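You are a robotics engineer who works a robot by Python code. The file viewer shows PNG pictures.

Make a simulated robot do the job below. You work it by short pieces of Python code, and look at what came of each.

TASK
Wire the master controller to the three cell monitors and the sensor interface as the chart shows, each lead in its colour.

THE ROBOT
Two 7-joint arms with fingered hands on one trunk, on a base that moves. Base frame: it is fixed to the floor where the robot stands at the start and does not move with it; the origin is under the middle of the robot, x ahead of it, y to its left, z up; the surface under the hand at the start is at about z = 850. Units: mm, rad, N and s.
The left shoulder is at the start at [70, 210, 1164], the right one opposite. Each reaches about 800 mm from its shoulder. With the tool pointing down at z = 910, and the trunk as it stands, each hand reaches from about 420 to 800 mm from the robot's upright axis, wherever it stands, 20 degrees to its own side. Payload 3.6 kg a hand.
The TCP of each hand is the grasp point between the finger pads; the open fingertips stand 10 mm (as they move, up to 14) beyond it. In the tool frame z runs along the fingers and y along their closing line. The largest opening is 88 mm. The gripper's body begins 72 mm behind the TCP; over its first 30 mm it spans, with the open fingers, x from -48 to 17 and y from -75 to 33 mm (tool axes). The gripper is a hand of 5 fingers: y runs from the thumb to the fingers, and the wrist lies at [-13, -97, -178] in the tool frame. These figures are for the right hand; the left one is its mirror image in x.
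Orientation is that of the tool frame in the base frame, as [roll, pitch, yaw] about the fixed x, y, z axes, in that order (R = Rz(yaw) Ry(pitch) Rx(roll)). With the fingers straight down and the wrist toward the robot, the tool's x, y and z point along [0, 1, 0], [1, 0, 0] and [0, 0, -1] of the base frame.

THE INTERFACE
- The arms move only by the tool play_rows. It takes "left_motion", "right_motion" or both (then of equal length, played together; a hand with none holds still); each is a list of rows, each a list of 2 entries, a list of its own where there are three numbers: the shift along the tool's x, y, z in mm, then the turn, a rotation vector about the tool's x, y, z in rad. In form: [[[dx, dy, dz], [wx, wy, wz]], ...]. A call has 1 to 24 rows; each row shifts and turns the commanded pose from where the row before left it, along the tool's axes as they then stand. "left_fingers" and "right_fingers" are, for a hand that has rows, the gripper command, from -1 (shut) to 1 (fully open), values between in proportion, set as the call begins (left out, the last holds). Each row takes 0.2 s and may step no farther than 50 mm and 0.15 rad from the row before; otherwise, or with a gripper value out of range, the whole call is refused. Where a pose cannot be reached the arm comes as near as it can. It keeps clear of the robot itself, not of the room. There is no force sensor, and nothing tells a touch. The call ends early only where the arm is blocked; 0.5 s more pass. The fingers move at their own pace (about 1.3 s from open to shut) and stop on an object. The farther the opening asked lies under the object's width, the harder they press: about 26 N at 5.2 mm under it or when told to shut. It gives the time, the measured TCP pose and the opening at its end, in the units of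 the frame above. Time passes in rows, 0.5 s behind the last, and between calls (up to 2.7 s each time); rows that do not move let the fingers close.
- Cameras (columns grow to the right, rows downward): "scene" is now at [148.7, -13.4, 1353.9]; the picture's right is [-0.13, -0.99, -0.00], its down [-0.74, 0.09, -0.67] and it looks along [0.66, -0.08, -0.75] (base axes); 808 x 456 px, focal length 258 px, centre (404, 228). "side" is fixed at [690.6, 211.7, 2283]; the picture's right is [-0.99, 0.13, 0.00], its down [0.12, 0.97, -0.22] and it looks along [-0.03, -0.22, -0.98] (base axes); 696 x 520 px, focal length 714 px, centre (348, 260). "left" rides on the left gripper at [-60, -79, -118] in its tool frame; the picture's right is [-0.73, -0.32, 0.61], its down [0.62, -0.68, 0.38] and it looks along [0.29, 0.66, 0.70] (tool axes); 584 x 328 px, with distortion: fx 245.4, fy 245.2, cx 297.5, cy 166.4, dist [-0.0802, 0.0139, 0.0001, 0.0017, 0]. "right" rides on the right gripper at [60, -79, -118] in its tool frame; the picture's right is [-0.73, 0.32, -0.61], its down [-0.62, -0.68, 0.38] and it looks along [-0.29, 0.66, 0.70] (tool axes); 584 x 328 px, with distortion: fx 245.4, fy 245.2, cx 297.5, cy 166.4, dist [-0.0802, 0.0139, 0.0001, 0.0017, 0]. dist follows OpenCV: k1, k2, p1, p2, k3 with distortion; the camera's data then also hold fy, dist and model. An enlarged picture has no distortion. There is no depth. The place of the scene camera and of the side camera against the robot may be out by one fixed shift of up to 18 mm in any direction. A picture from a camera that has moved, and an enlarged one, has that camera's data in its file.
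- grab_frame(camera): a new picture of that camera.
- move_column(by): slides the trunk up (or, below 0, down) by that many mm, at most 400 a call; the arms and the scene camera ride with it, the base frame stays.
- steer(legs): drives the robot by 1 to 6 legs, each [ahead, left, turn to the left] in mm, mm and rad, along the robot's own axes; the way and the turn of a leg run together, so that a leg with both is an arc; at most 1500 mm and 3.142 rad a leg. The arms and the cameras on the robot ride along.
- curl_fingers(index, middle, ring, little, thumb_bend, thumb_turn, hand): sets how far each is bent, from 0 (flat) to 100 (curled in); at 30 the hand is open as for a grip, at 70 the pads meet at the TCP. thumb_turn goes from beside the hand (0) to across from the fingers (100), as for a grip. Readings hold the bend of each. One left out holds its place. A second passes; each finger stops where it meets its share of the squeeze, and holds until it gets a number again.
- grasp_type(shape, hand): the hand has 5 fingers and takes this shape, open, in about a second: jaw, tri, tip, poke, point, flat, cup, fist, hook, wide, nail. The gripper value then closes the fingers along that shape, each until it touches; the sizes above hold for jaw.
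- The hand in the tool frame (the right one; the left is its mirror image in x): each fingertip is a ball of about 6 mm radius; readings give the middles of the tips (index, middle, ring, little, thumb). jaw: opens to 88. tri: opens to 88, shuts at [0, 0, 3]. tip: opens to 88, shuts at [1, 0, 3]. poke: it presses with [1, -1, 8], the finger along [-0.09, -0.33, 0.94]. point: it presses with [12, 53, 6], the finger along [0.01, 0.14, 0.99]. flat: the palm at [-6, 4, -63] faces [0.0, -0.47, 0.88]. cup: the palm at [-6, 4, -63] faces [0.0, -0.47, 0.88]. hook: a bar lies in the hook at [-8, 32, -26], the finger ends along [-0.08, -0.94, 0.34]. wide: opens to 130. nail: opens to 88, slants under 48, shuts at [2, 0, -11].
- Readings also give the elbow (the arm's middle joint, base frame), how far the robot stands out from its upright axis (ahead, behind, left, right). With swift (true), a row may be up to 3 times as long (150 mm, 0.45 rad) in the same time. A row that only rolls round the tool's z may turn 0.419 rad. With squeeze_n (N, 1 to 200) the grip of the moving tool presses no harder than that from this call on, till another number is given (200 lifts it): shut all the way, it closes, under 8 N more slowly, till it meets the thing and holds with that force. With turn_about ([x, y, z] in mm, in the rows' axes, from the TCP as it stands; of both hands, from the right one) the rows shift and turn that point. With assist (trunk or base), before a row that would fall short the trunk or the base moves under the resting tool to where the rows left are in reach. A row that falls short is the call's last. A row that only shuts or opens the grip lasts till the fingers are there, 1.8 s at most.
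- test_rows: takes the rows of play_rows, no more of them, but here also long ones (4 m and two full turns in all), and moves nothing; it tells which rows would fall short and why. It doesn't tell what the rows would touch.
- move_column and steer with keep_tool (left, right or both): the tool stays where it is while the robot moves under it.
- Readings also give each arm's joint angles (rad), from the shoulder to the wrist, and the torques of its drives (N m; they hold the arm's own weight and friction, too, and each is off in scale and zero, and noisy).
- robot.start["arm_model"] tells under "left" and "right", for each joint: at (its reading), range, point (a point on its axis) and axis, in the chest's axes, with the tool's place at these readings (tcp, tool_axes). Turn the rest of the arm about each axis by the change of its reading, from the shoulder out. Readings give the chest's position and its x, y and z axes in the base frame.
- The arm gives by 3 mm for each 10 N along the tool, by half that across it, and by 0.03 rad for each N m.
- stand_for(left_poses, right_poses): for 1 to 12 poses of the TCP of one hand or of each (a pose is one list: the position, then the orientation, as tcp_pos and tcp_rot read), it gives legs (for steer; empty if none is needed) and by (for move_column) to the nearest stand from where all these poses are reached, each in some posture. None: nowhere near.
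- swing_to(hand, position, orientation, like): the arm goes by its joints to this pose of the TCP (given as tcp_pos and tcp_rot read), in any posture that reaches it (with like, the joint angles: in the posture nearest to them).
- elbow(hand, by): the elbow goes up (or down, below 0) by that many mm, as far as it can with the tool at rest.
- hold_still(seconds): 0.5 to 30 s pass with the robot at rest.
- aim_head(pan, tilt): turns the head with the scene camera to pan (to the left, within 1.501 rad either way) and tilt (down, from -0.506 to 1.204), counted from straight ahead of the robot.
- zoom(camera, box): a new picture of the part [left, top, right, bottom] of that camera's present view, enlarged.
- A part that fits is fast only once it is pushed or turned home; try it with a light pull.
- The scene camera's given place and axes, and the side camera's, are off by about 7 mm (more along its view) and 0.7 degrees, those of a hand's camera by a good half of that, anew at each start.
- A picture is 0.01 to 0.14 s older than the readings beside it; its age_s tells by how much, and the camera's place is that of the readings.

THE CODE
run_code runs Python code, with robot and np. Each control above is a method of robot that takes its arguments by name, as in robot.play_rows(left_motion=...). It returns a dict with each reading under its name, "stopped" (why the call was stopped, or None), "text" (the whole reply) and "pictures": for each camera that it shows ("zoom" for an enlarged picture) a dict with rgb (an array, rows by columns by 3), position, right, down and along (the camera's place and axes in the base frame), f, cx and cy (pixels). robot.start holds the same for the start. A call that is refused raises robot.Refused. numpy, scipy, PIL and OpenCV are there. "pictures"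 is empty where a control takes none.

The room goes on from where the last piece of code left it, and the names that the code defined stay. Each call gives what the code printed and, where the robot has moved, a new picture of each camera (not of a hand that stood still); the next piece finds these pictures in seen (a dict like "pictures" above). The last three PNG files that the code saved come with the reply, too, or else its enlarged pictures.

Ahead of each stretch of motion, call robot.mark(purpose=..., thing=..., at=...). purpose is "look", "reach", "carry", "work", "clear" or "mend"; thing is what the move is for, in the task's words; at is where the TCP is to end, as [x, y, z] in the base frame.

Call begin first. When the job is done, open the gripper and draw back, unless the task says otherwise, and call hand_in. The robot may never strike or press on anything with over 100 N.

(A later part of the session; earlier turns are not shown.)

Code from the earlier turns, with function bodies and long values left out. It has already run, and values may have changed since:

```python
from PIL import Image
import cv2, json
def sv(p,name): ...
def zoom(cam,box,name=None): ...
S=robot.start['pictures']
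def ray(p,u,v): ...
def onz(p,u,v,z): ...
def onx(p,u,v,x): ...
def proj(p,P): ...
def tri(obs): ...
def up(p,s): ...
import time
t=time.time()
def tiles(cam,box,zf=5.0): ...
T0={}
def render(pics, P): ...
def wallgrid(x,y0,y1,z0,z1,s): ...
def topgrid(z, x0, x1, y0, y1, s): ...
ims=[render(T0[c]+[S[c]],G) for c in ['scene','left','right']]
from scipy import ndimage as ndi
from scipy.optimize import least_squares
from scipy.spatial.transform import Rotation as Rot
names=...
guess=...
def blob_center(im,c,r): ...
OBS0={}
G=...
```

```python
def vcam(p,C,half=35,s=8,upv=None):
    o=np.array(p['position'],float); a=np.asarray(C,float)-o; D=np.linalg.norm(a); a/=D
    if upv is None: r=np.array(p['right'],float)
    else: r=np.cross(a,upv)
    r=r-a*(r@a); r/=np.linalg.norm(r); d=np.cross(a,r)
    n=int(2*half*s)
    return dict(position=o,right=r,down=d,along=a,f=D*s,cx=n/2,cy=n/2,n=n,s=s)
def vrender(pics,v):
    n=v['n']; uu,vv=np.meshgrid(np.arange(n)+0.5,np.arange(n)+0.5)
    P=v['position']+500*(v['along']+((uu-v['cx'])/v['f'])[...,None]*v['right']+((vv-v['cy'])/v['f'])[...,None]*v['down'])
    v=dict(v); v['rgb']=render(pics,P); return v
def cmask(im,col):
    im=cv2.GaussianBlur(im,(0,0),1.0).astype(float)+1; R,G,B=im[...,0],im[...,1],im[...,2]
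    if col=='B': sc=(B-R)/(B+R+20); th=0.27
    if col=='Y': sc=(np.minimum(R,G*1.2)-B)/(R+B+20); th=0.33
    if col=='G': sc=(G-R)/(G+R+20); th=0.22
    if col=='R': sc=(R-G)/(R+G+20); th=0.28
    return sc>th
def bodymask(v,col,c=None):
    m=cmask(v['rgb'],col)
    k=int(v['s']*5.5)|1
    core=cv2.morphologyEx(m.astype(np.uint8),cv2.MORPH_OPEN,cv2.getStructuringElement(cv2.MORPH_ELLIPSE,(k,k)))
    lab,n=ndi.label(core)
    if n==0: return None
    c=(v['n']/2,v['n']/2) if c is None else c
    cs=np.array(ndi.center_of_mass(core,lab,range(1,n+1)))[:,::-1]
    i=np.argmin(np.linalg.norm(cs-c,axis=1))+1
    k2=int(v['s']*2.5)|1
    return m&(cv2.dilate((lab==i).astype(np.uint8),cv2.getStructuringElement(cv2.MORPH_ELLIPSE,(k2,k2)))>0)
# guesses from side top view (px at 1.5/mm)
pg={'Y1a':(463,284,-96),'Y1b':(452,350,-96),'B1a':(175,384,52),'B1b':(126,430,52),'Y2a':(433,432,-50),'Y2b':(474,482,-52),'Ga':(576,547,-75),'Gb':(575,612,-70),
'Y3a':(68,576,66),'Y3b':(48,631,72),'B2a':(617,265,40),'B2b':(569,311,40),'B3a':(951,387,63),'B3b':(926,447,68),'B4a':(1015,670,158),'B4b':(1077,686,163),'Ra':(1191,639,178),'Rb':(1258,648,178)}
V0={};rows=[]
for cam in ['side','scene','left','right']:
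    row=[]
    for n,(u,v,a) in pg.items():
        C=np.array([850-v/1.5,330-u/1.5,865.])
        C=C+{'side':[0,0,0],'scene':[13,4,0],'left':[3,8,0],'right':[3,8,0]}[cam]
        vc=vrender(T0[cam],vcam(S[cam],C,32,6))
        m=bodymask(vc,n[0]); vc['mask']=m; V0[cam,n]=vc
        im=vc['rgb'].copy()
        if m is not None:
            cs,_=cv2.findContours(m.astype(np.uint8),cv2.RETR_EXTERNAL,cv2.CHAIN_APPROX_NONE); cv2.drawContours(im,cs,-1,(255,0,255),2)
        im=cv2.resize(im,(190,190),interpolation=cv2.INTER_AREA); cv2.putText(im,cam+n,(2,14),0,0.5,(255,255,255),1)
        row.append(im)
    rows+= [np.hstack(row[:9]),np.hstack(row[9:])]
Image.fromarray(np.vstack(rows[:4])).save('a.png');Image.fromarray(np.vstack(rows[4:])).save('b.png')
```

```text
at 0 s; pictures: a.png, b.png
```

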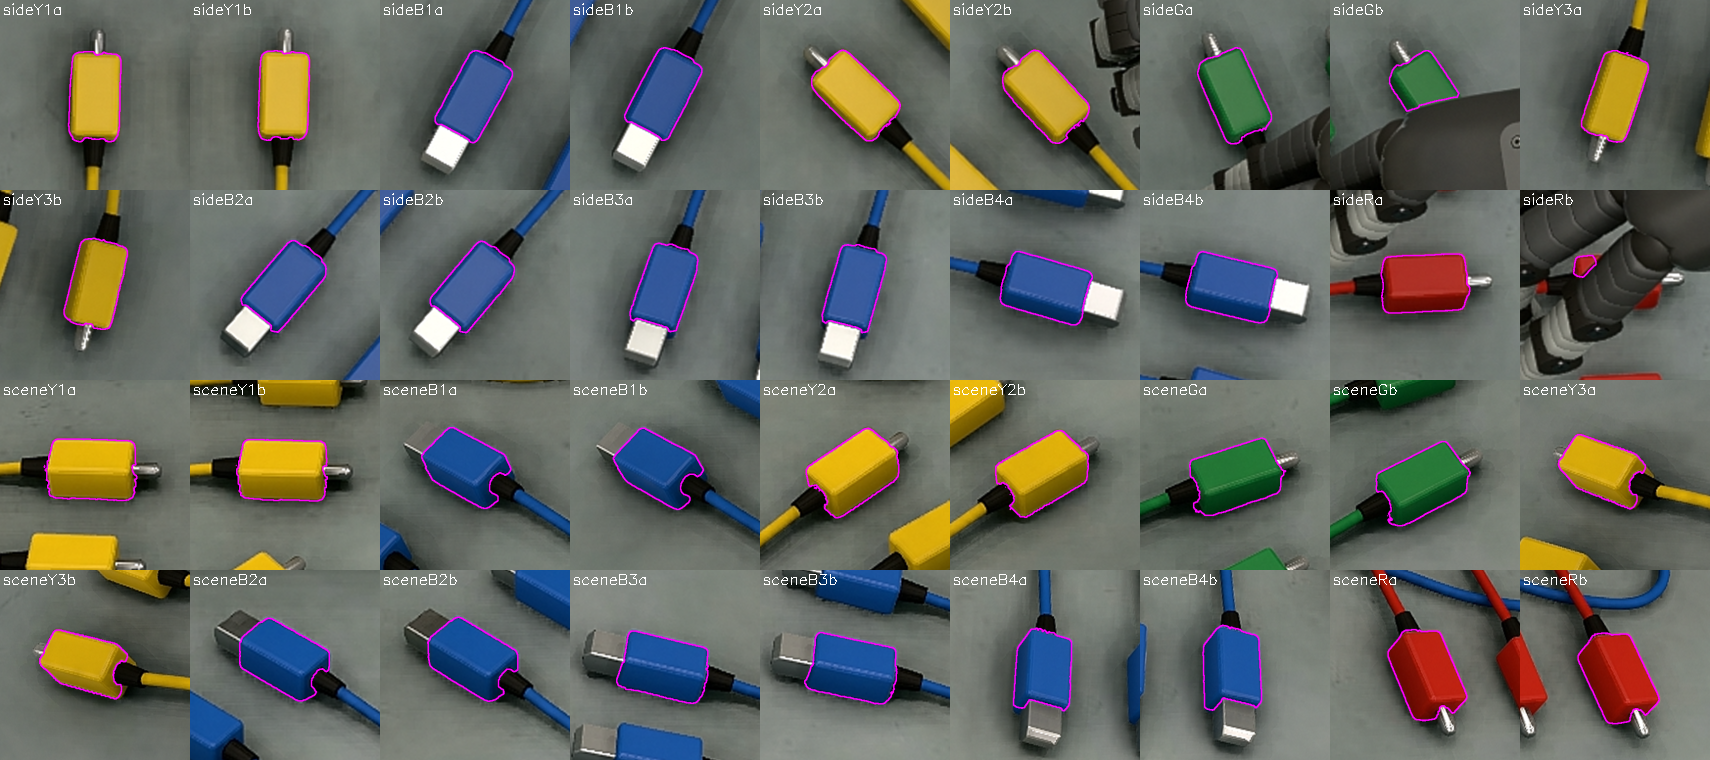

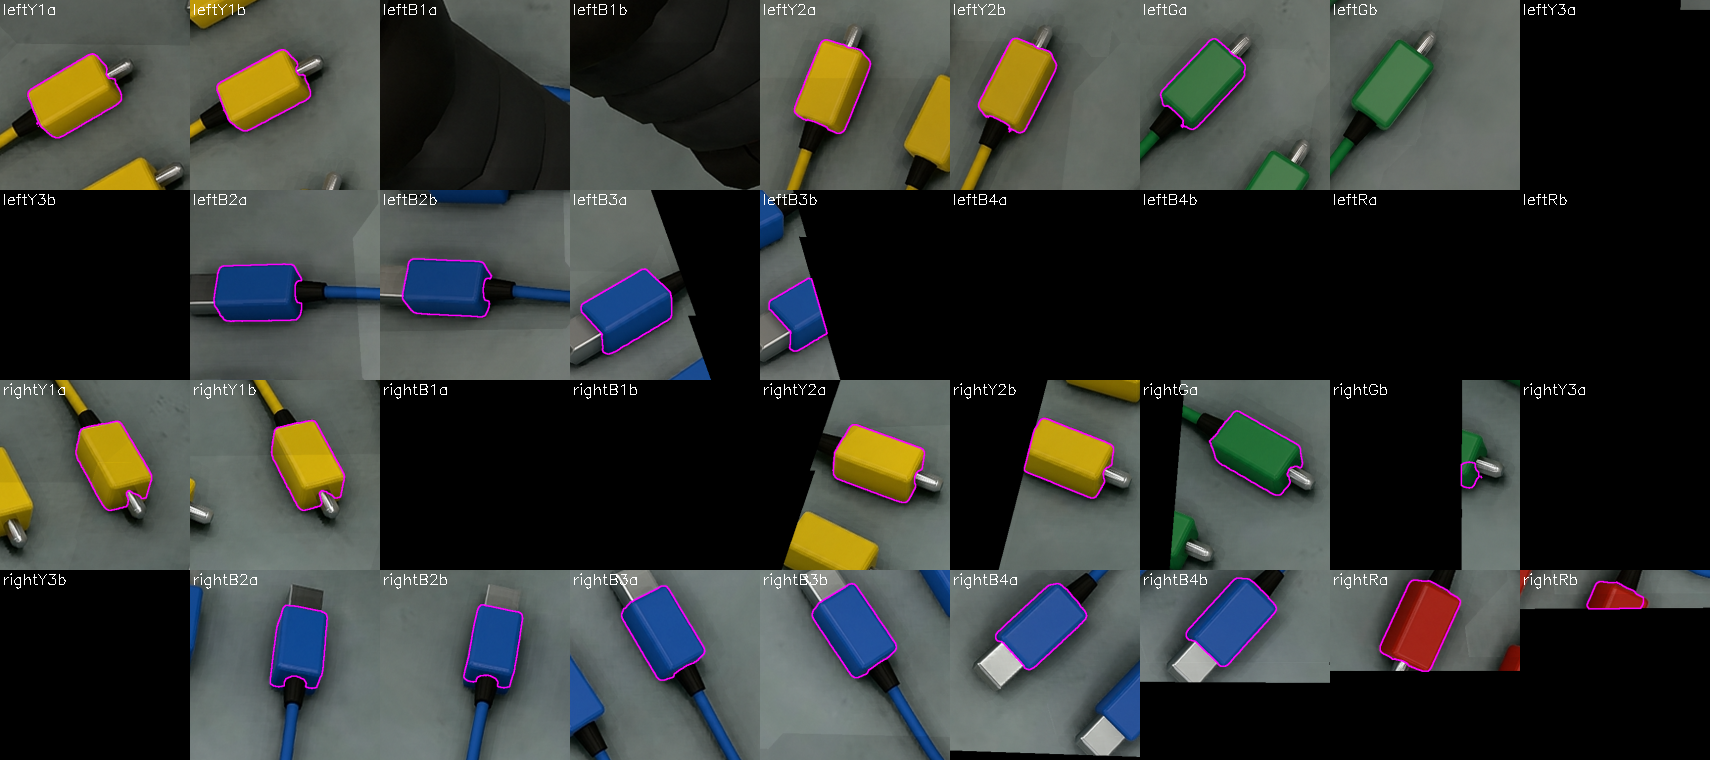

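```python
SOFF=dict(zip(names,[0,40,80,140,180,220,280,320,360,400,440,480,520,580,620,660,720,760]))
ANG=np.linspace(0,2*np.pi,36,endpoint=False); DIRS=np.stack([np.cos(ANG),np.sin(ANG)],1)
SG=np.array([[a,b,c] for a in(-1,1) for b in(-1,1) for c in(-1,1)],float)
def support(m):
    ys,xs=np.nonzero(m&~ndi.binary_erosion(m)); P=np.stack([xs+0.5,ys+0.5],1)
    return (P@DIRS.T).max(0)+0.5
def corr(p,c):
    # c: 3 rot (rad, base axes), 3 shift
    R=Rot.from_rotvec(c[:3]).as_matrix(); q=dict(p)
    for k in('right','down','along'): q[k]=R@np.array(p[k])
    q['position']=np.array(p['position'])+c[3:6]; return q
def model_support(v,C,R,dims,r=1.5):
    P=C+(SG*(np.array(dims)/2-r))@R.T
    uv=proj(v,P); D=np.linalg.norm(C-v['position'])
    return (uv@DIRS.T).max(0)+r*v['f']/D
def Rz(a): return Rot.from_euler('z',a).as_matrix()
good={'side':[n for n in pg if n not in('Gb','Rb','Ga')],'scene':list(pg),'left':['Y1a','Y1b','Y2a','Y2b','Ga','B2a','B2b','B3a'],'right':['Y1a','Y1b','Y2a','Y2b','Ga','B2a','B2b','B3a','B3b','B4a','B4b']}
SUP={(c,n):support(V0[c,n]['mask']) for c in good for n in good[c]}
cams=['scene','side','left','right']; pn=list(pg)
sockuv={k:proj(S[k[0]],P) for k,P in OBS0.items()}
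def sockpos(w,n): 
    return np.array([w[0],w[1],w[2]])+(360-SOFF[n])*np.array([-np.sin(w[3]),np.cos(w[3]),0])
def unpack(x):
    return {c:x[6*i:6*i+6] for i,c in enumerate(cams)},x[24:28],x[28],{'B':x[29:32],'Y':x[32:35]},x[35:].reshape(-1,3)
def res(x):
    cc,w,zt,dm,pp=unpack(x); r=[]
    for c in cams:
        sr,st={'scene':(0.009,10),'side':(0.009,12),'left':(0.005,2.5),'right':(0.005,2.5)}[c]
        r+=list(cc[c][:3]/sr)+list(cc[c][3:]/st)
    cp={c:corr(S[c],cc[c]) for c in cams}
    for (c,n),uv in sockuv.items():
        P=sockpos(w,n); r+=list((proj(cp[c],P)-uv)/cp[c]['f']*np.linalg.norm(P-cp[c]['position'])/0.1)
    for (c,n),su in SUP.items():
        d=dm['B' if n[0]=='B' else 'Y']; q=pp[pn.index(n)]
        r+=list((model_support(corr(V0[c,n],cc[c]),np.array([q[0],q[1],zt+d[2]/2]),Rz(q[2]),d)-su)/6/0.8)
    return np.array(r)
x0=np.concatenate([np.zeros(24),[755,-95,897,-0.042],[850],[30,16,12],[30,16,14],np.array([[853-v/1.5,338-u/1.5,np.radians(a)] for u,v,a in pg.values()]).ravel()])
sol=least_squares(res,x0,x_scale='jac',loss='soft_l1')
cc,w,zt,dm,pp=unpack(sol.x)
for c in cams: print(c,np.degrees(cc[c][:3]),cc[c][3:])
print('wall',w,np.degrees(w[3]),'table',zt,dm)
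for n,q in zip(pn,pp): print(n,q[:2],round(np.degrees(q[2]),1))
r=res(sol.x); ns=len(sockuv)*2
print(np.std(r[24:24+ns])*0.1,np.std(r[24+ns:])*0.8)
for n in names: print(n,sockpos(w,n))
```

```text
scene [-0.43  0.56  0.17] [ 9.94  9.04 -5.99]
side [0.18 0.3  0.03] [22.65  6.22 -7.51]
left [-0.29 -0.21  0.05] [ 0.7  -1.82  1.96]
right [-0.28 -0.35  0.02] [-2.02  0.86 -1.02]
wall [752.79 -97.49 902.51  -0.04] -2.458108001898018 table 852.273448443573 {'B': array([27.41, 15.66, 13.39]), 'Y': array([28.21, 15.37, 13.51])}
Y1a [675.84  32.82] -99.4
Y1b [632.29  39.58] -99.2
B1a [609.65 224.45] 54.6
B1b [578.9 256.1] 55.8
Y2a [577.13  52.11] -52.3
Y2b [544.06  25.3 ] -56.7
Ga [500.76 -43.38] -75.0
Gb [455.27 -41.48] -66.0
Y3a [481.48 295.77] 62.9
Y3b [444.23 308.26] 68.9
B2a [689.23 -69.82] 43.1
B2b [659.13 -37.75] 43.0
B3a [ 607.98 -291.07] 64.3
B3b [ 568.05 -274.13] 67.2
B4a [ 419.   -334.46] 155.5
B4b [ 409.79 -376.04] 158.0
Ra [ 440.09 -453.03] 175.6
Rb [ 433.17 -497.84] 176.1
0.02987501778335356 0.4566238624446388
M1IN [768.23 262.18 902.51]
M1T [766.51 222.22 902.51]
M1OUT [764.79 182.26 902.51]
M2IN [762.22 122.31 902.51]
M2T [760.51  82.35 902.51]
M2OUT [758.79  42.39 902.51]
SEND [756.22 -17.56 902.51]
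TA [754.5  -57.52 902.51]
TB [752.79 -97.49 902.51]
TC [ 751.07 -137.45  902.51]
BACK [ 749.35 -177.41  902.51]
AMPS [ 747.64 -217.37  902.51]
LOOP [ 745.92 -257.34  902.51]
M3IN [ 743.35 -317.28  902.51]
M3T [ 741.63 -357.25  902.51]
M3OUT [ 739.92 -397.21  902.51]
SA [ 737.35 -457.15  902.51]
SL [ 735.63 -497.12  902.51]
at 0 s; pictures: none, as the robot has not moved
```

```python
CC0={c:cc[c].copy() for c in cams}; WALL=w.copy(); ZT=zt; PP0={n:q.copy() for n,q in zip(pn,pp)}
AM=robot.start['arm_model']
def rodr(a,t):
    K=np.array([[0,-a[2],a[1]],[a[2],0,-a[0]],[-a[1],a[0],0]]); return np.eye(3)+np.sin(t)*K+(1-np.cos(t))*K@K
AMn={h:dict(at=np.array(m['at']),rg=np.array(m['range']),pt=np.array(m['point']),ax=np.array(m['axis'])/np.linalg.norm(m['axis'],axis=1)[:,None],tcp=np.array(m['tcp']),R=np.array(m['tool_axes']).T) for h,m in AM.items()}
def fk(h,q):
    m=AMn[h]; R=np.eye(3); t=np.zeros(3); A=[];Pn=[]
    for i in range(7):
        A.append(R@m['ax'][i]);Pn.append(R@m['pt'][i]+t)
        Ri=rodr(m['ax'][i],q[i]-m['at'][i]); t=R@(m['pt'][i]-Ri@m['pt'][i])+t; R=R@Ri
    p=R@m['tcp']+t; A=np.array(A);Pn=np.array(Pn)
    J=np.vstack([np.cross(A,p-Pn).T,A.T])
    return p,R@m['R'],J,Pn
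def rv(R): return cv2.Rodrigues(R)[0].ravel()
def ik(h,p,R,q0,iters=60,center=0.3):
    m=AMn[h]; q=np.array(q0,float); mid=m['rg'].mean(1); hw=(m['rg'][:,1]-m['rg'][:,0])/2
    for it in range(iters):
        pp_,RR,J,_=fk(h,q); e=np.r_[(p-pp_)/200,rv(R@RR.T)]; J=J.copy();J[:3]/=200
        Ji=J.T@np.linalg.inv(J@J.T+1e-3*np.eye(6)); dq=Ji@e
        u=(q-mid)/hw
        if it<iters-10: dq+=(np.eye(7)-Ji@J)@(-center*u**5)
        s=np.abs(dq).max(); 
        if s>0.4: dq*=0.4/s
        q=np.clip(q+dq,m['rg'][:,0],m['rg'][:,1])
        if s<1e-4: break
    pp_,RR,J,Pn=fk(h,q); err=np.linalg.norm(p-pp_)+200*np.linalg.norm(rv(R@RR.T))
    marg=np.minimum(q-m['rg'][:,0],m['rg'][:,1]-q)
    return q,err,marg,Pn
def toolR(h,yaw,tilt):
    # plug direction yaw; index side forward; tilt>0 leans the hand back from the plug's tip
    f=np.array([np.cos(yaw),np.sin(yaw),0]); upv=np.array([0,0,1.])
    a=f*np.cos(tilt)+upv*np.sin(tilt); z=f*np.sin(tilt)-upv*np.cos(tilt)
    x=a if h=='right' else -a
    return np.stack([x,np.cross(z,x),z],1)
rng=np.random.default_rng(0)
def seeds(h,n=5):
    m=AMn[h]; base=[np.array([-0.08,2.14,0.41,1.97,1.84,-1.06,0.65]),np.array([0.5,1.0,-0.3,1.5,1.0,-0.6,0.5]),np.array([0.5,0.5,0,1.2,0,-0.5,0])]
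    return base+[rng.uniform(m['rg'][:,0],m['rg'][:,1]) for i in range(n)]
for h in('left','right'):
    p,R,J,Pn=fk(h,robot.start[h+'_joint angles']); print(h,p+robot.start['chest position'],robot.start[h+'_tcp_pos']); print(Pn)
    p,R,J,Pn=fk(h,np.zeros(7)); print(p,R,Pn,J[3:].T,sep='\n')
```

```text
left [ 496.94   47.46 1143.86] [500.1, 44.1, 1141.0]
[[ 67.3  143.4    0.2 ]
 [ 67.3  211.3    0.1 ]
 [134.37 256.68  43.76]
 [305.39 337.54 149.53]
 [351.46 252.27 161.53]
 [396.8   59.61 156.68]
 [430.14  59.58 112.91]]
[  39.63  198.15 -798.21]
[[-0.   0.8 -0.6]
 [ 1.  -0.  -0. ]
 [-0.  -0.6 -0.8]]
[[  67.3   143.4     0.2 ]
 [  67.27  211.3     0.16]
 [  67.56  211.25  -91.84]
 [  97.17  211.06 -306.54]
 [  68.33  210.96 -399.84]
 [  68.82  210.8  -597.82]
 [  68.98  210.81 -652.84]]
[[ 0. -1.  0.]
 [ 1. -0.  0.]
 [-0.  0.  1.]
 [-0. -1.  0.]
 [-0.  0.  1.]
 [ 0. -1.  0.]
 [-0.  0.  1.]]
right [ 466.46 -312.92 1187.86] [470.1, -316.2, 1184.0]
[[  67.3  -141.3     0.4 ]
 [  67.3  -209.3     0.5 ]
 [  71.19 -286.61   50.28]
 [ 107.86 -460.64  174.05]
 [ 198.64 -431.21  194.46]
 [ 366.41 -326.15  200.7 ]
 [ 399.62 -326.07  156.91]]
[  39.47 -197.36 -797.83]
[[ 0.   0.8 -0.6]
 [ 1.  -0.  -0. ]
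 [-0.  -0.6 -0.8]]
[[  67.3  -141.3     0.4 ]
 [  67.3  -209.3     0.5 ]
 [  67.43 -209.41  -91.54]
 [  97.12 -209.59 -306.17]
 [  68.24 -209.65 -399.39]
 [  68.69 -209.87 -597.43]
 [  68.79 -209.85 -652.39]]
[[ 0. -1.  0.]
 [-1.  0. -0.]
 [ 0. -0. -1.]
 [-0. -1.  0.]
 [ 0. -0. -1.]
 [-0. -1.  0.]
 [ 0. -0. -1.]]
at 0 s; pictures: none, as the robot has not moved
```

```python
def best_ik(h,p,R,sd=None,iters=40):
    b=(-1,None,None)
    for q0 in (sd or seeds(h,0)):
        q,err,mg,Pn=ik(h,p,R,q0,iters)
        if err<1 and mg.min()>b[0]: b=(mg.min(),q,Pn)
    return b
t=time.time()
R=toolR('right',WALL[3],np.radians(10))
ys=list(range(-600,201,100))
for dz in [-60,0,100,200]:
    print('trunk',dz,'  y:',ys)
    for dx in [730,680,630,580,530]:
        print(dx,[round(float(best_ik('right',np.array([dx,y,902-1164.6-dz]),R)[0]),2) for y in ys])
print(time.time()-t)
```

```text
trunk -60   y: [-600, -500, -400, -300, -200, -100, 0, 100, 200]
730 [-1.0, -1.0, -1.0, -1.0, -1.0, -1.0, -1.0, -1.0, -1.0]
680 [-1.0, -1.0, 0.16, 0.03, -1.0, -1.0, -1.0, -1.0, -1.0]
630 [0.23, 0.27, 0.1, -1.0, -1.0, -1.0, -1.0, -1.0, -1.0]
580 [0.33, 0.18, 0.03, -1.0, -1.0, -1.0, -1.0, -1.0, -1.0]
530 [0.38, 0.24, 0.1, -1.0, -1.0, -1.0, -1.0, -1.0, -1.0]
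trunk 0   y: [-600, -500, -400, -300, -200, -100, 0, 100, 200]
730 [-1.0, -1.0, -1.0, -1.0, -1.0, -1.0, -1.0, -1.0, -1.0]
680 [-1.0, -1.0, 0.18, 0.09, -1.0, -1.0, -1.0, -1.0, -1.0]
630 [-1.0, 0.29, 0.13, -1.0, -1.0, -1.0, -1.0, -1.0, -1.0]
580 [0.35, 0.22, 0.04, -1.0, -1.0, -1.0, -1.0, -1.0, -1.0]
530 [0.38, 0.15, 0.1, -1.0, -1.0, -1.0, -1.0, -1.0, -1.0]
trunk 100   y: [-600, -500, -400, -300, -200, -100, 0, 100, 200]
730 [-1.0, -1.0, -1.0, -1.0, -1.0, -1.0, -1.0, -1.0, -1.0]
680 [-1.0, -1.0, -1.0, -1.0, -1.0, -1.0, -1.0, -1.0, -1.0]
630 [-1.0, 0.35, 0.23, 0.09, -1.0, -1.0, -1.0, -1.0, -1.0]
580 [0.43, 0.33, 0.16, 0.02, -1.0, -1.0, -1.0, -1.0, -1.0]
530 [0.4, 0.24, 0.09, -1.0, -1.0, -1.0, -1.0, -1.0, -1.0]
trunk 200   y: [-600, -500, -400, -300, -200, -100, 0, 100, 200]
730 [-1.0, -1.0, -1.0, -1.0, -1.0, -1.0, -1.0, -1.0, -1.0]
680 [-1.0, -1.0, -1.0, -1.0, -1.0, -1.0, -1.0, -1.0, -1.0]
630 [-1.0, -1.0, -1.0, 0.29, -1.0, -1.0, -1.0, -1.0, -1.0]
580 [-1.0, 0.49, 0.29, 0.16, 0.06, -1.0, -1.0, -1.0, -1.0]
530 [0.53, 0.39, 0.23, 0.11, 0.01, -1.0, -1.0, -1.0, -1.0]
10.510079383850098
at 0 s; pictures: none, as the robot has not moved
```

```python
robot.mark(purpose='reach',thing='plug of a blue lead',at=[608,-291,862])
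r=robot.grasp_type(shape='tri',hand='right'); print(r['text'])
r=robot.grasp_type(shape='tip',hand='left'); print(r['text'])
```

```text
clock: 0.9
left_tcp_pos: [500.4, 44.2, 1141.5]
left_tcp_rot: [-3.14, -0.002, 1.572]
left_finger_gap: 87.8
left_shape: jaw
left_bend: [30.0, 30.0, 30.0, 30.0, 30.0, 97.0]
left_fingertips: [[-4.9, 49.4, 2.2], [9.3, 50.5, 3.3], [23.4, 49.5, 0.1], [35.7, 48.2, -16.3], [-0.7, -50.7, 1.2]]
left_joint angles: [2.145, 0.515, -1.726, 1.897, 1.449, -1.414, 1.396]
left_joint torques: [12.22, 0.21, 5.34, -2.96, -0.54, 0.09, 0.14]
left_elbow: [308.5, 335.2, 1312.1]
right_tcp_pos: [470.5, -316.1, 1184.2]
right_tcp_rot: [-3.14, -0.001, 1.571]
right_finger_gap: 86.1
right_shape: tri
right_bend: [31.0, 30.0, 92.0, 92.0, 30.0, 97.0]
right_fingertips: [[7.5, 49.1, 2.0], [-7.6, 50.0, 2.8], [-21.2, -5.9, -42.3], [-31.1, -6.0, -47.1], [-0.4, -50.3, 1.2]]
right_joint angles: [-0.086, 2.145, 0.417, 1.97, 1.841, -1.061, 0.651]
right_joint torques: [6.08, 7.03, 4.93, -4.2, -0.05, 0.4, 0.11]
right_elbow: [111.6, -463.6, 1337.9]
trunk travel left (down, up): [-700.0, 240.0]
robot x, y, heading: [-0.8, -0.1, -0.0]
stands out: [565.0, 267.0, 397.0, 541.0]
chest position: [2.5, 0.4, 1164.6]
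chest axes: [[1.0, 0.0, -0.0023], [0.0, 1.0, 0.0009], [0.0023, -0.0009, 1.0]]
head pan, tilt: [-0.127, 0.838]
clock: 1.8
left_tcp_pos: [500.4, 44.2, 1141.5]
left_tcp_rot: [-3.14, -0.002, 1.572]
left_finger_gap: 87.0
left_shape: tip
left_bend: [30.0, 90.0, 92.0, 93.0, 33.0, 97.0]
left_fingertips: [[-1.6, 49.1, 1.8], [8.0, -3.0, -34.7], [21.1, -7.2, -41.7], [31.1, -8.8, -47.0], [-0.7, -50.7, 1.2]]
left_joint angles: [2.145, 0.515, -1.726, 1.897, 1.449, -1.414, 1.398]
left_joint torques: [12.47, 0.04, 5.49, -3.28, -0.53, 0.12, 0.14]
left_elbow: [308.5, 335.2, 1312.1]
right_tcp_pos: [470.5, -316.0, 1184.2]
right_tcp_rot: [-3.14, -0.001, 1.571]
right_finger_gap: 86.1
right_shape: tri
right_bend: [31.0, 30.0, 95.0, 96.0, 30.0, 97.0]
right_fingertips: [[7.5, 49.1, 2.0], [-7.6, 50.0, 2.8], [-19.8, -6.2, -46.5], [-31.0, -7.2, -50.7], [-0.4, -50.3, 1.2]]
right_joint angles: [-0.086, 2.145, 0.417, 1.97, 1.841, -1.061, 0.651]
right_joint torques: [6.06, 6.88, 4.76, -3.99, -0.07, 0.4, 0.12]
right_elbow: [111.6, -463.6, 1337.9]
trunk travel left (down, up): [-700.0, 240.0]
robot x, y, heading: [-0.8, -0.1, -0.0]
stands out: [557.0, 267.0, 397.0, 541.0]
chest position: [2.5, 0.4, 1164.6]
chest axes: [[1.0, 0.0, -0.0023], [0.0, 1.0, 0.0009], [0.0023, -0.0009, 1.0]]
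head pan, tilt: [-0.127, 0.838]
at 2 s; pictures: scene, side
```

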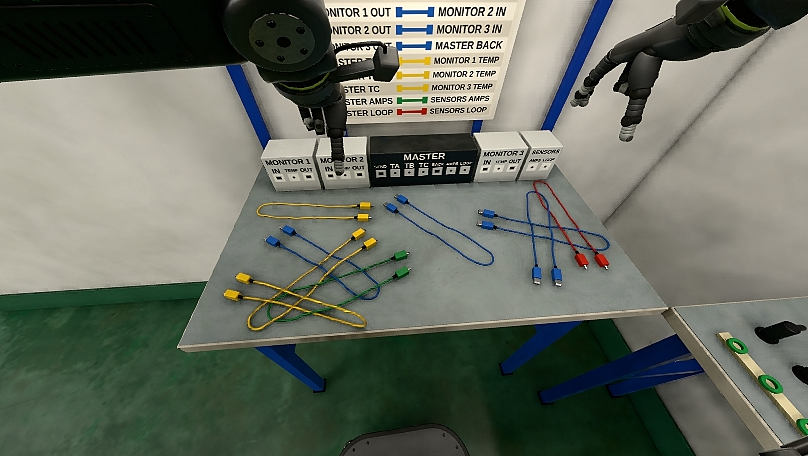

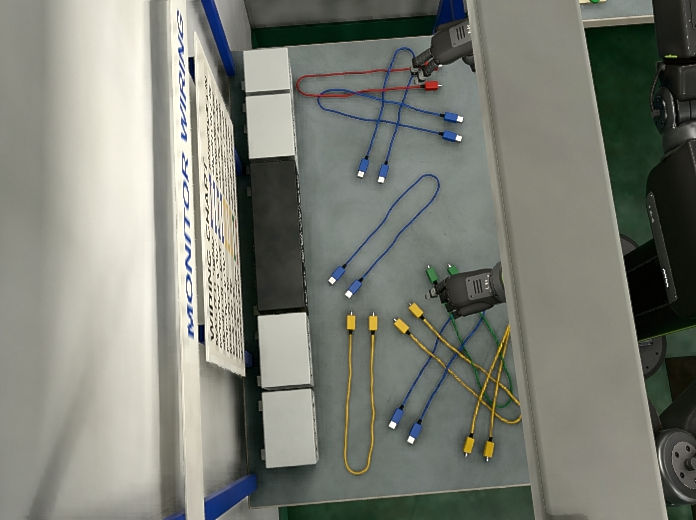

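```python
z=zoom('scene',[540,10,780,150]); sv(z,'a.png')
z=zoom('left',[150,90,420,328]); Image.fromarray(up(z,1.5)).save('b.png')
ys=list(range(-600,101,100))
for tl in [12,30]:
  R=toolR('right',WALL[3],np.radians(tl))
  for dz in [-150,0,150]:
    print('tilt',tl,'trunk',dz,'  y:',ys)
    for dx in [680,630,580,530]:
        print(dx,[round(float(best_ik('right',np.array([dx,y,902-1164.6-dz]),R)[0]),2) for y in ys])
for uv in [(180,348),(668,309),(400,424),(340,456),(468,456),(673,310),(790,456)]:
    print(uv,onz(corr(S['scene'],CC0['scene']),*uv,852),onz(corr(S['scene'],CC0['scene']),*uv,250))
for uv in [(322,391),(505,374),(545,403),(0,305),(200,296)]:
    print('floor',uv,onz(corr(S['scene'],CC0['scene']),*uv,0))
```

```text
tilt 12 trunk -150   y: [-600, -500, -400, -300, -200, -100, 0, 100]
680 [-1.0, -1.0, 0.12, -1.0, -1.0, -1.0, -1.0, -1.0]
630 [0.17, 0.24, 0.02, -1.0, -1.0, -1.0, -1.0, -1.0]
580 [0.3, 0.16, 0.02, -1.0, -1.0, -1.0, -1.0, -1.0]
530 [0.36, 0.21, 0.08, -1.0, -1.0, -1.0, -1.0, -1.0]
tilt 12 trunk 0   y: [-600, -500, -400, -300, -200, -100, 0, 100]
680 [-1.0, -1.0, 0.21, 0.07, -1.0, -1.0, -1.0, -1.0]
630 [0.16, 0.3, 0.14, -1.0, -1.0, -1.0, -1.0, -1.0]
580 [0.36, 0.21, 0.04, -1.0, -1.0, -1.0, -1.0, -1.0]
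530 [0.38, 0.16, 0.12, -1.0, -1.0, -1.0, -1.0, -1.0]
tilt 12 trunk 150   y: [-600, -500, -400, -300, -200, -100, 0, 100]
680 [-1.0, -1.0, -1.0, -1.0, -1.0, -1.0, -1.0, -1.0]
630 [-1.0, -1.0, 0.32, 0.16, 0.05, -1.0, -1.0, -1.0]
580 [-1.0, 0.4, 0.22, 0.1, -1.0, -1.0, -1.0, -1.0]
530 [0.48, 0.32, 0.17, 0.05, -1.0, -1.0, -1.0, -1.0]
tilt 30 trunk -150   y: [-600, -500, -400, -300, -200, -100, 0, 100]
680 [0.36, 0.31, 0.14, -1.0, -1.0, -1.0, -1.0, -1.0]
630 [0.36, 0.21, 0.09, -1.0, -1.0, -1.0, -1.0, -1.0]
580 [0.41, 0.32, 0.18, -1.0, -1.0, -1.0, -1.0, -1.0]
530 [0.41, 0.26, 0.15, 0.03, -1.0, -1.0, -1.0, -1.0]
tilt 30 trunk 0   y: [-600, -500, -400, -300, -200, -100, 0, 100]
680 [-1.0, 0.42, 0.25, 0.13, 0.02, -1.0, -1.0, -1.0]
630 [0.47, 0.33, 0.18, 0.06, -1.0, -1.0, -1.0, -1.0]
580 [0.4, 0.27, 0.12, 0.01, -1.0, -1.0, -1.0, -1.0]
530 [0.33, 0.21, 0.07, -1.0, -1.0, -1.0, -1.0, -1.0]
tilt 30 trunk 150   y: [-600, -500, -400, -300, -200, -100, 0, 100]
680 [-1.0, -1.0, 0.46, 0.32, 0.22, -1.0, -1.0, -1.0]
630 [-1.0, 0.48, 0.35, 0.25, 0.15, 0.05, -1.0, -1.0]
580 [0.62, 0.42, 0.34, 0.21, 0.11, 0.01, -1.0, -1.0]
530 [0.56, 0.41, 0.28, 0.17, 0.08, -1.0, -1.0, -1.0]
(180, 348) [351.84 374.79 852.  ] [586.37 835.06 250.  ]
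(668, 309) [ 311.73 -565.84  852.  ] [  497.56 -1247.44   250.  ]
(400, 424) [194.08  -6.69 852.  ] [237.11  -9.51 250.  ]
(340, 456) [168.23  83.12 852.  ] [179.86 189.32 250.  ]
(468, 456) [145.37 -99.83 852.  ] [ 129.25 -215.73  250.  ]
(673, 310) [ 308.59 -574.26  852.  ] [  490.6  -1266.08   250.  ]
(790, 456) [  87.25 -564.99  852.  ] [    0.58 -1245.54   250.  ]
floor (322, 391) [414.72 321.34   0.  ]
floor (505, 374) [ 379.37 -517.21    0.  ]
floor (545, 403) [ 249.58 -648.36    0.  ]
floor (0, 305) [1036.55 2088.82    0.  ]
floor (200, 296) [ 962.78 1037.2     0.  ]
at 2 s; pictures: a.png, b.png
```

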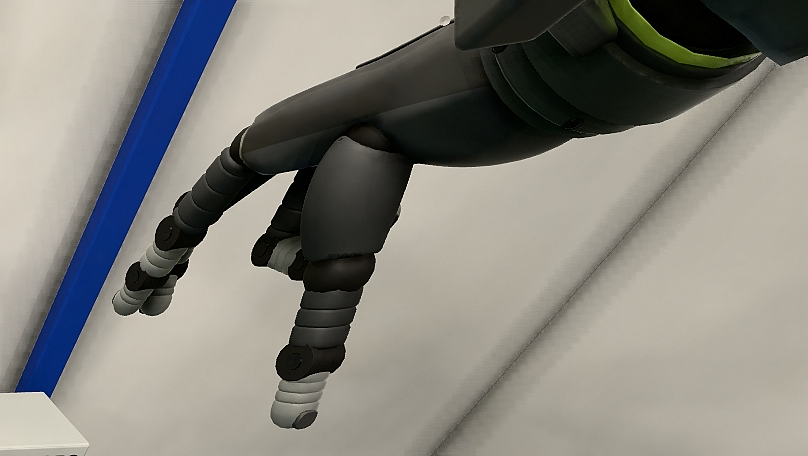

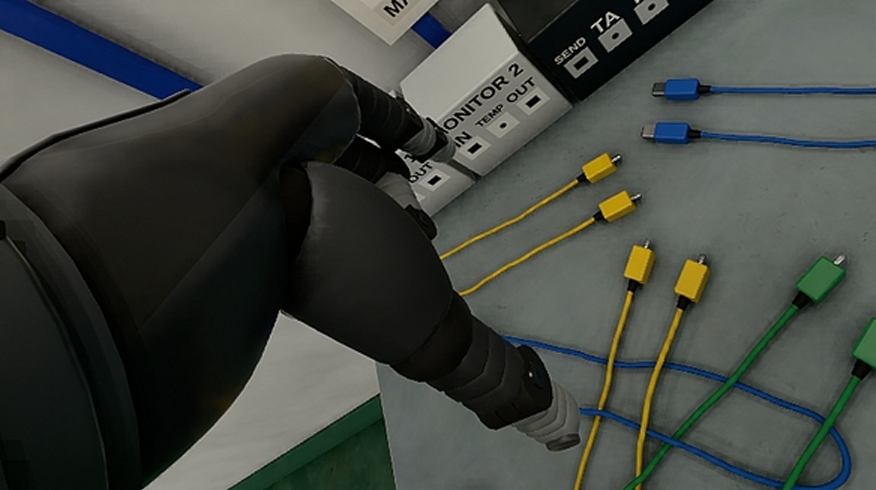

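```python
def Rax(a,t): return Rot.from_rotvec(np.asarray(a,float)/np.linalg.norm(a)*t).as_matrix()
FW=np.array([np.cos(WALL[3]),np.sin(WALL[3]),0])
def rel(P,bx,by,dz,hd=0): return Rz(-hd)@(np.asarray(P,float)-np.array([bx,by,1164.6+dz]))-np.array([2.5,0,0])
bys=list(range(-300,701,100)); bx,dz=100,150; TL=np.radians(30)
print('     ',bys)
for n,q in PP0.items():
    if n[-1]=='b' and n[:2] not in('B4',): continue
    h='left' if q[2]<0 else 'right'
    print(n,h,[round(float(best_ik(h,rel([q[0],q[1],860],bx,by,dz),toolR(h,q[2],TL))[0]),2) for by in bys])
ys=list(range(-500,301,100))
for roll in [0,15,30,45]:
    R=Rax(FW,np.radians(-roll))@toolR('right',WALL[3],TL)
    print('right roll',roll,(R@[0,0.6,0.8]),[round(float(best_ik('right',np.array([625,y,902-1164.6-dz]),R)[0]),2) for y in ys])
```

```text
[-300, -200, -100, 0, 100, 200, 300, 400, 500, 600, 700]
Y1a left [0.52, 0.7, 0.78, 0.74, 0.52, 0.21, -1.0, -1.0, -1.0, -1.0, -1.0]
B1a right [-1.0, -1.0, -1.0, -1.0, 0.21, 0.37, 0.45, 0.53, 0.66, 0.85, 1.14]
Y2a left [0.77, 0.59, 0.5, 0.4, 0.31, 0.13, -1.0, -1.0, -1.0, -1.0, -1.0]
Ga left [0.59, 0.52, 0.56, 0.48, 0.34, 0.1, -1.0, -1.0, -1.0, -1.0, -1.0]
Y3a right [-1.0, -1.0, -1.0, -1.0, 0.13, 0.33, 0.45, 0.47, 0.45, 0.56, 0.65]
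B2a right [-1.0, -1.0, 0.27, 0.4, 0.5, 0.58, 0.72, 0.9, -1.0, -1.0, -1.0]
B3a right [0.46, 0.53, 0.64, 0.8, 1.05, 0.9, -1.0, -1.0, -1.0, -1.0, -1.0]
B4a right [0.55, 0.49, 0.38, 0.23, 0.02, -1.0, -1.0, -1.0, -1.0, -1.0, -1.0]
B4b right [0.52, 0.44, 0.32, 0.15, -1.0, -1.0, -1.0, -1.0, -1.0, -1.0, -1.0]
Ra right [0.3, 0.2, 0.05, -1.0, -1.0, -1.0, -1.0, -1.0, -1.0, -1.0, -1.0]
right roll 0 [ 0.37 -0.62 -0.69] [0.47, 0.34, 0.25, 0.15, 0.04, -1.0, -1.0, -1.0, -1.0]
right roll 15 [ 0.37 -0.78 -0.51] [0.55, 0.39, 0.25, 0.12, -1.0, -1.0, -1.0, -1.0, -1.0]
right roll 30 [ 0.36 -0.88 -0.3 ] [0.53, 0.37, 0.22, 0.05, -1.0, -1.0, -1.0, -1.0, -1.0]
right roll 45 [ 0.36 -0.93 -0.07] [-1.0, 0.26, -1.0, -1.0, -1.0, -1.0, -1.0, -1.0, -1.0]
at 2 s; pictures: none, as the robot has not moved
```

```python
print(ys)
for dz_ in [150,220]:
  for dx in [630,580]:
    for roll in [0,20,35,50]:
        R=Rax(FW,np.radians(roll))@toolR('right',WALL[3],TL)
        print(dz_,dx,'right roll',roll,(R@[0,0.6,0.8]),[round(float(best_ik('right',np.array([dx,y,902-1164.6-dz_]),R)[0]),2) for y in ys])
for bx_ in (0,50,100):
  for n in ['Ra','Rb','B4b']:
    q=PP0[n]; print(bx_,n,[round(float(best_ik('right',rel([q[0],q[1],860],bx_,by,150),toolR('right',q[2],TL))[0]),2) for by in [-200,-100,0,100]])
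```

```text
[-500, -400, -300, -200, -100, 0, 100, 200, 300]
150 630 right roll 0 [ 0.37 -0.62 -0.69] [0.48, 0.35, 0.25, 0.15, 0.05, -1.0, -1.0, -1.0, -1.0]
150 630 right roll 20 [ 0.39 -0.34 -0.86] [0.5, 0.34, 0.22, 0.13, 0.08, 0.05, -1.0, -1.0, -1.0]
150 630 right roll 35 [ 0.4  -0.11 -0.91] [0.41, 0.27, 0.16, 0.1, 0.09, 0.12, -1.0, -1.0, -1.0]
150 630 right roll 50 [ 0.41  0.13 -0.9 ] [-1.0, 0.35, 0.28, 0.19, 0.15, 0.2, 0.08, -1.0, -1.0]
150 580 right roll 0 [ 0.37 -0.62 -0.69] [0.42, 0.34, 0.21, 0.11, 0.01, -1.0, -1.0, -1.0, -1.0]
150 580 right roll 20 [ 0.39 -0.34 -0.86] [0.36, 0.23, 0.13, 0.06, 0.02, -1.0, -1.0, -1.0, -1.0]
150 580 right roll 35 [ 0.4  -0.11 -0.91] [0.36, 0.24, 0.08, 0.01, 0.01, 0.02, 0.02, -1.0, -1.0]
150 580 right roll 50 [ 0.41  0.13 -0.9 ] [0.37, 0.37, 0.28, 0.14, 0.06, 0.09, 0.11, -1.0, -1.0]
220 630 right roll 0 [ 0.37 -0.62 -0.69] [-1.0, 0.5, 0.35, 0.22, -1.0, -1.0, -1.0, -1.0, -1.0]
220 630 right roll 20 [ 0.39 -0.34 -0.86] [-1.0, 0.5, 0.38, 0.31, 0.19, -1.0, -1.0, -1.0, -1.0]
220 630 right roll 35 [ 0.4  -0.11 -0.91] [-1.0, 0.51, 0.37, 0.32, 0.28, 0.12, -1.0, -1.0, -1.0]
220 630 right roll 50 [ 0.41  0.13 -0.9 ] [-1.0, -1.0, 0.44, 0.39, 0.38, 0.22, -1.0, -1.0, -1.0]
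220 580 right roll 0 [ 0.37 -0.62 -0.69] [0.62, 0.46, 0.32, 0.2, 0.08, -1.0, -1.0, -1.0, -1.0]
220 580 right roll 20 [ 0.39 -0.34 -0.86] [0.55, 0.38, 0.32, 0.24, 0.18, 0.06, -1.0, -1.0, -1.0]
220 580 right roll 35 [ 0.4  -0.11 -0.91] [0.52, 0.38, 0.27, 0.23, 0.22, 0.16, -1.0, -1.0, -1.0]
220 580 right roll 50 [ 0.41  0.13 -0.9 ] [-1.0, 0.44, 0.36, 0.3, 0.29, 0.24, 0.07, -1.0, -1.0]
0 Ra [0.0, -1.0, -1.0, -1.0]
0 Rb [-1.0, -1.0, -1.0, -1.0]
0 B4b [0.32, 0.18, -1.0, -1.0]
50 Ra [0.12, -1.0, -1.0, -1.0]
50 Rb [0.06, -1.0, -1.0, -1.0]
50 B4b [0.38, 0.26, 0.08, -1.0]
100 Ra [0.2, 0.05, -1.0, -1.0]
100 Rb [0.14, -1.0, -1.0, -1.0]
100 B4b [0.44, 0.32, 0.15, -1.0]
at 2 s; pictures: none, as the robot has not moved
```

```python
bys=list(range(200,801,100)); print(bys)
for dz_ in (100,200):
 for bx_ in (100,200):
  for n in ['Y2a','Y2b','Ga','Gb','Y1b']:
    q=PP0[n]; print(dz_,bx_,n,[round(float(best_ik('right',rel([q[0],q[1],860],bx_,by,dz_),toolR('right',q[2],TL),seeds('right',2))[0]),2) for by in bys])
```

```text
[200, 300, 400, 500, 600, 700, 800]
100 100 Y2a [-1.0, -1.0, -1.0, 0.05, 0.28, 0.39, -1.0]
100 100 Y2b [-1.0, -1.0, -1.0, 0.06, 0.34, 0.59, -1.0]
100 100 Ga [-1.0, -1.0, -1.0, 0.28, 0.24, -1.0, -1.0]
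100 100 Gb [-1.0, -1.0, -1.0, 0.11, 0.42, 0.6, -1.0]
100 100 Y1b [-1.0, -1.0, -1.0, -1.0, -1.0, -1.0, -1.0]
100 200 Y2a [-1.0, -1.0, -1.0, -1.0, 0.16, 0.41, 0.63]
100 200 Y2b [-1.0, 0.01, -1.0, 0.11, 0.29, 0.48, 0.53]
100 200 Ga [0.05, -1.0, -1.0, 0.1, 0.41, 0.36, -1.0]
100 200 Gb [-1.0, -1.0, -1.0, 0.05, 0.35, 0.72, -1.0]
100 200 Y1b [-1.0, -1.0, 0.08, -1.0, -1.0, -1.0, -1.0]
200 100 Y2a [-1.0, -1.0, 0.04, 0.22, 0.37, -1.0, -1.0]
200 100 Y2b [-1.0, -1.0, 0.03, 0.22, 0.42, -1.0, -1.0]
200 100 Ga [-1.0, -1.0, 0.11, 0.34, -1.0, -1.0, -1.0]
200 100 Gb [-1.0, -1.0, 0.02, 0.27, 0.42, -1.0, -1.0]
200 100 Y1b [-1.0, -1.0, -1.0, -1.0, -1.0, -1.0, -1.0]
200 200 Y2a [-1.0, -1.0, 0.01, 0.1, 0.29, 0.56, -1.0]
200 200 Y2b [-1.0, -1.0, 0.01, 0.13, 0.31, 0.58, -1.0]
200 200 Ga [-1.0, 0.03, 0.12, 0.23, 0.4, -1.0, -1.0]
200 200 Gb [0.05, -1.0, -1.0, 0.18, 0.44, 0.6, -1.0]
200 200 Y1b [-1.0, -1.0, -1.0, -1.0, -1.0, -1.0, -1.0]
at 2 s; pictures: none, as the robot has not moved
```

```python
SZ={'scene':(808,456),'side':(696,520),'left':(584,328),'right':(584,328)}
ST={'r':r}
def pose(h,r=None):
    r=r or ST['r']; return np.array(r[h+'_tcp_pos'],float),Rot.from_euler('xyz',r[h+'_tcp_rot']).as_matrix()
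def camR(p): 
    M=np.stack([p['right'],p['down'],p['along']],1).astype(float); U,_,Vt=np.linalg.svd(M); return U@Vt
# mount corrections kept in the camera's own axes
CAL={c:np.r_[camR(S[c]).T@CC0[c][:3],camR(S[c]).T@CC0[c][3:]] for c in cams}
def cal(p,cam,c=None):
    c=CAL[cam] if c is None else c; M=camR(p); q=dict(p)
    M2=M@Rot.from_rotvec(c[:3]).as_matrix()
    q['right'],q['down'],q['along']=M2.T; q['position']=np.array(p['position'],float)+M@c[3:6]; return q
def wframe(w=None):
    w=WALL if w is None else w
    return np.array(w[:3]),np.array([np.sin(w[3]),-np.cos(w[3]),0]),np.array([np.cos(w[3]),np.sin(w[3]),0])
def wpt(s,hh,w=None,out=0):
    o,e,f=wframe(w); s=np.asarray(s,float);hh=np.asarray(hh,float)
    return o+(s-360)[...,None]*e+hh[...,None]*np.array([0,0,1.])-out*f
WS=4; WS0,WS1,WH0,WH1=-40,800,-55,70
def wallimg(pics,s0=WS0,s1=WS1,h0=WH0,h1=WH1,sc=WS):
    ss,hh=np.meshgrid(s0+np.arange(int((s1-s0)*sc))/sc,h1-np.arange(int((h1-h0)*sc))/sc)
    return render(pics,wpt(ss,hh))
REF=wallimg([cal(p,'scene') for p in T0['scene']])
RL=wallimg([cal(p,'left') for p in T0['left']]); RR=wallimg([cal(p,'right') for p in T0['right']])
Image.fromarray(cv2.resize(np.vstack([REF,RL,RR]),None,fx=0.5,fy=0.5,interpolation=cv2.INTER_AREA)).save('a.png')
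def mkrows(p0,R0,wps,vmax=42,wmax=0.135,ends=True):
    # wps: list of (p,R); smooth path through them, returns rows
    P=[np.array(p0)]+[np.array(p,float) for p,_ in wps]; Rs=[R0]+[R for _,R in wps]
    pts=[];rots=[]
    for i in range(len(P)-1):
        d=rv(Rs[i].T@Rs[i+1]); c=max(np.linalg.norm(P[i+1]-P[i])/vmax,np.linalg.norm(d)/wmax); n=max(2,int(c*20))
        for t in np.arange(n)/n: pts.append(P[i]+(P[i+1]-P[i])*t); rots.append(Rs[i]@Rot.from_rotvec(d*t).as_matrix())
    pts.append(P[-1]);rots.append(Rs[-1]); pts=np.array(pts); N=len(pts)-1
    k=max(1,int(np.ceil(N/20*(1.15 if ends else 1.0))))
    u=np.arange(1,k+1)/k
    if ends and k>=4:
        wgt=np.ones(k); wgt[0]=0.6; wgt[-1]=0.45
        if k>=8: wgt[-2]=0.85
        while N/20/wgt.sum()>1.06: wgt=np.insert(wgt,1,1.0)
        u=np.cumsum(wgt)/wgt.sum()
    rows=[];pc,Rc=np.array(p0),R0
    for t in u:
        x=t*N;i=min(int(x),N-1);fr=x-i
        p=pts[i]+(pts[i+1]-pts[i])*fr; R=rots[i]@Rot.from_rotvec(rv(rots[i].T@rots[i+1])*fr).as_matrix()
        rows.append([(Rc.T@(p-pc)).round(3).tolist(),rv(Rc.T@R).round(5).tolist()]); pc,Rc=p,R
    return rows
def brief(r,h):
    print(h,'pos',r[h+'_tcp_pos'],'gap',r[h+'_finger_gap'],'q',r[h+'_joint angles'],'stopped',r['stopped'],'base',r['robot x, y, heading'],'chest',r['chest position'])
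def play(h,rows,fingers=None,**kw):
    for i in range(0,len(rows),24):
        a={h+'_motion':rows[i:i+24]}
        if fingers is not None and i==0: a[h+'_fingers']=float(fingers)
        r=robot.play_rows(**a,**kw); ST['r']=r
        if r['stopped']: print('STOPPED',r['stopped']); break
    return r
def go(h,wps,fingers=None,test=True,vmax=42,wmax=0.135,ends=True,**kw):
    p0,R0=pose(h); rows=mkrows(p0,R0,wps,vmax,wmax,ends)
    if test and len(rows)<=24:
        t=robot.test_rows(**{h+'_motion':rows})
        if test=='only': print(len(rows),t['text']); return t
    r=play(h,rows,fingers,**kw); p,R=pose(h)
    brief(r,h); print('  err',p-wps[-1][0],np.degrees(rv(R@wps[-1][1].T)),len(rows),'rows')
    return r
def gv(gap): return gap/87*2-1
t=go('right',[(np.array([600,-330,1050.]),toolR('right',np.radians(64),TL))],test='only'); print(t.keys())
```

```text
6 every row is in reach
right fingertips at the last pose, as now bent (base frame): [[645.0, -344.0, 1053.0], [641.0, -355.0, 1045.0], [575.0, -363.0, 1081.0], [569.0, -373.0, 1080.0], [553.0, -307.0, 1050.0]]
dict_keys(['stopped', 'text', 'every row is in reach', 'right fingertips at the last pose, as now bent (base frame)', 'pictures'])
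at 2 s; pictures: scene, side, a.png
```

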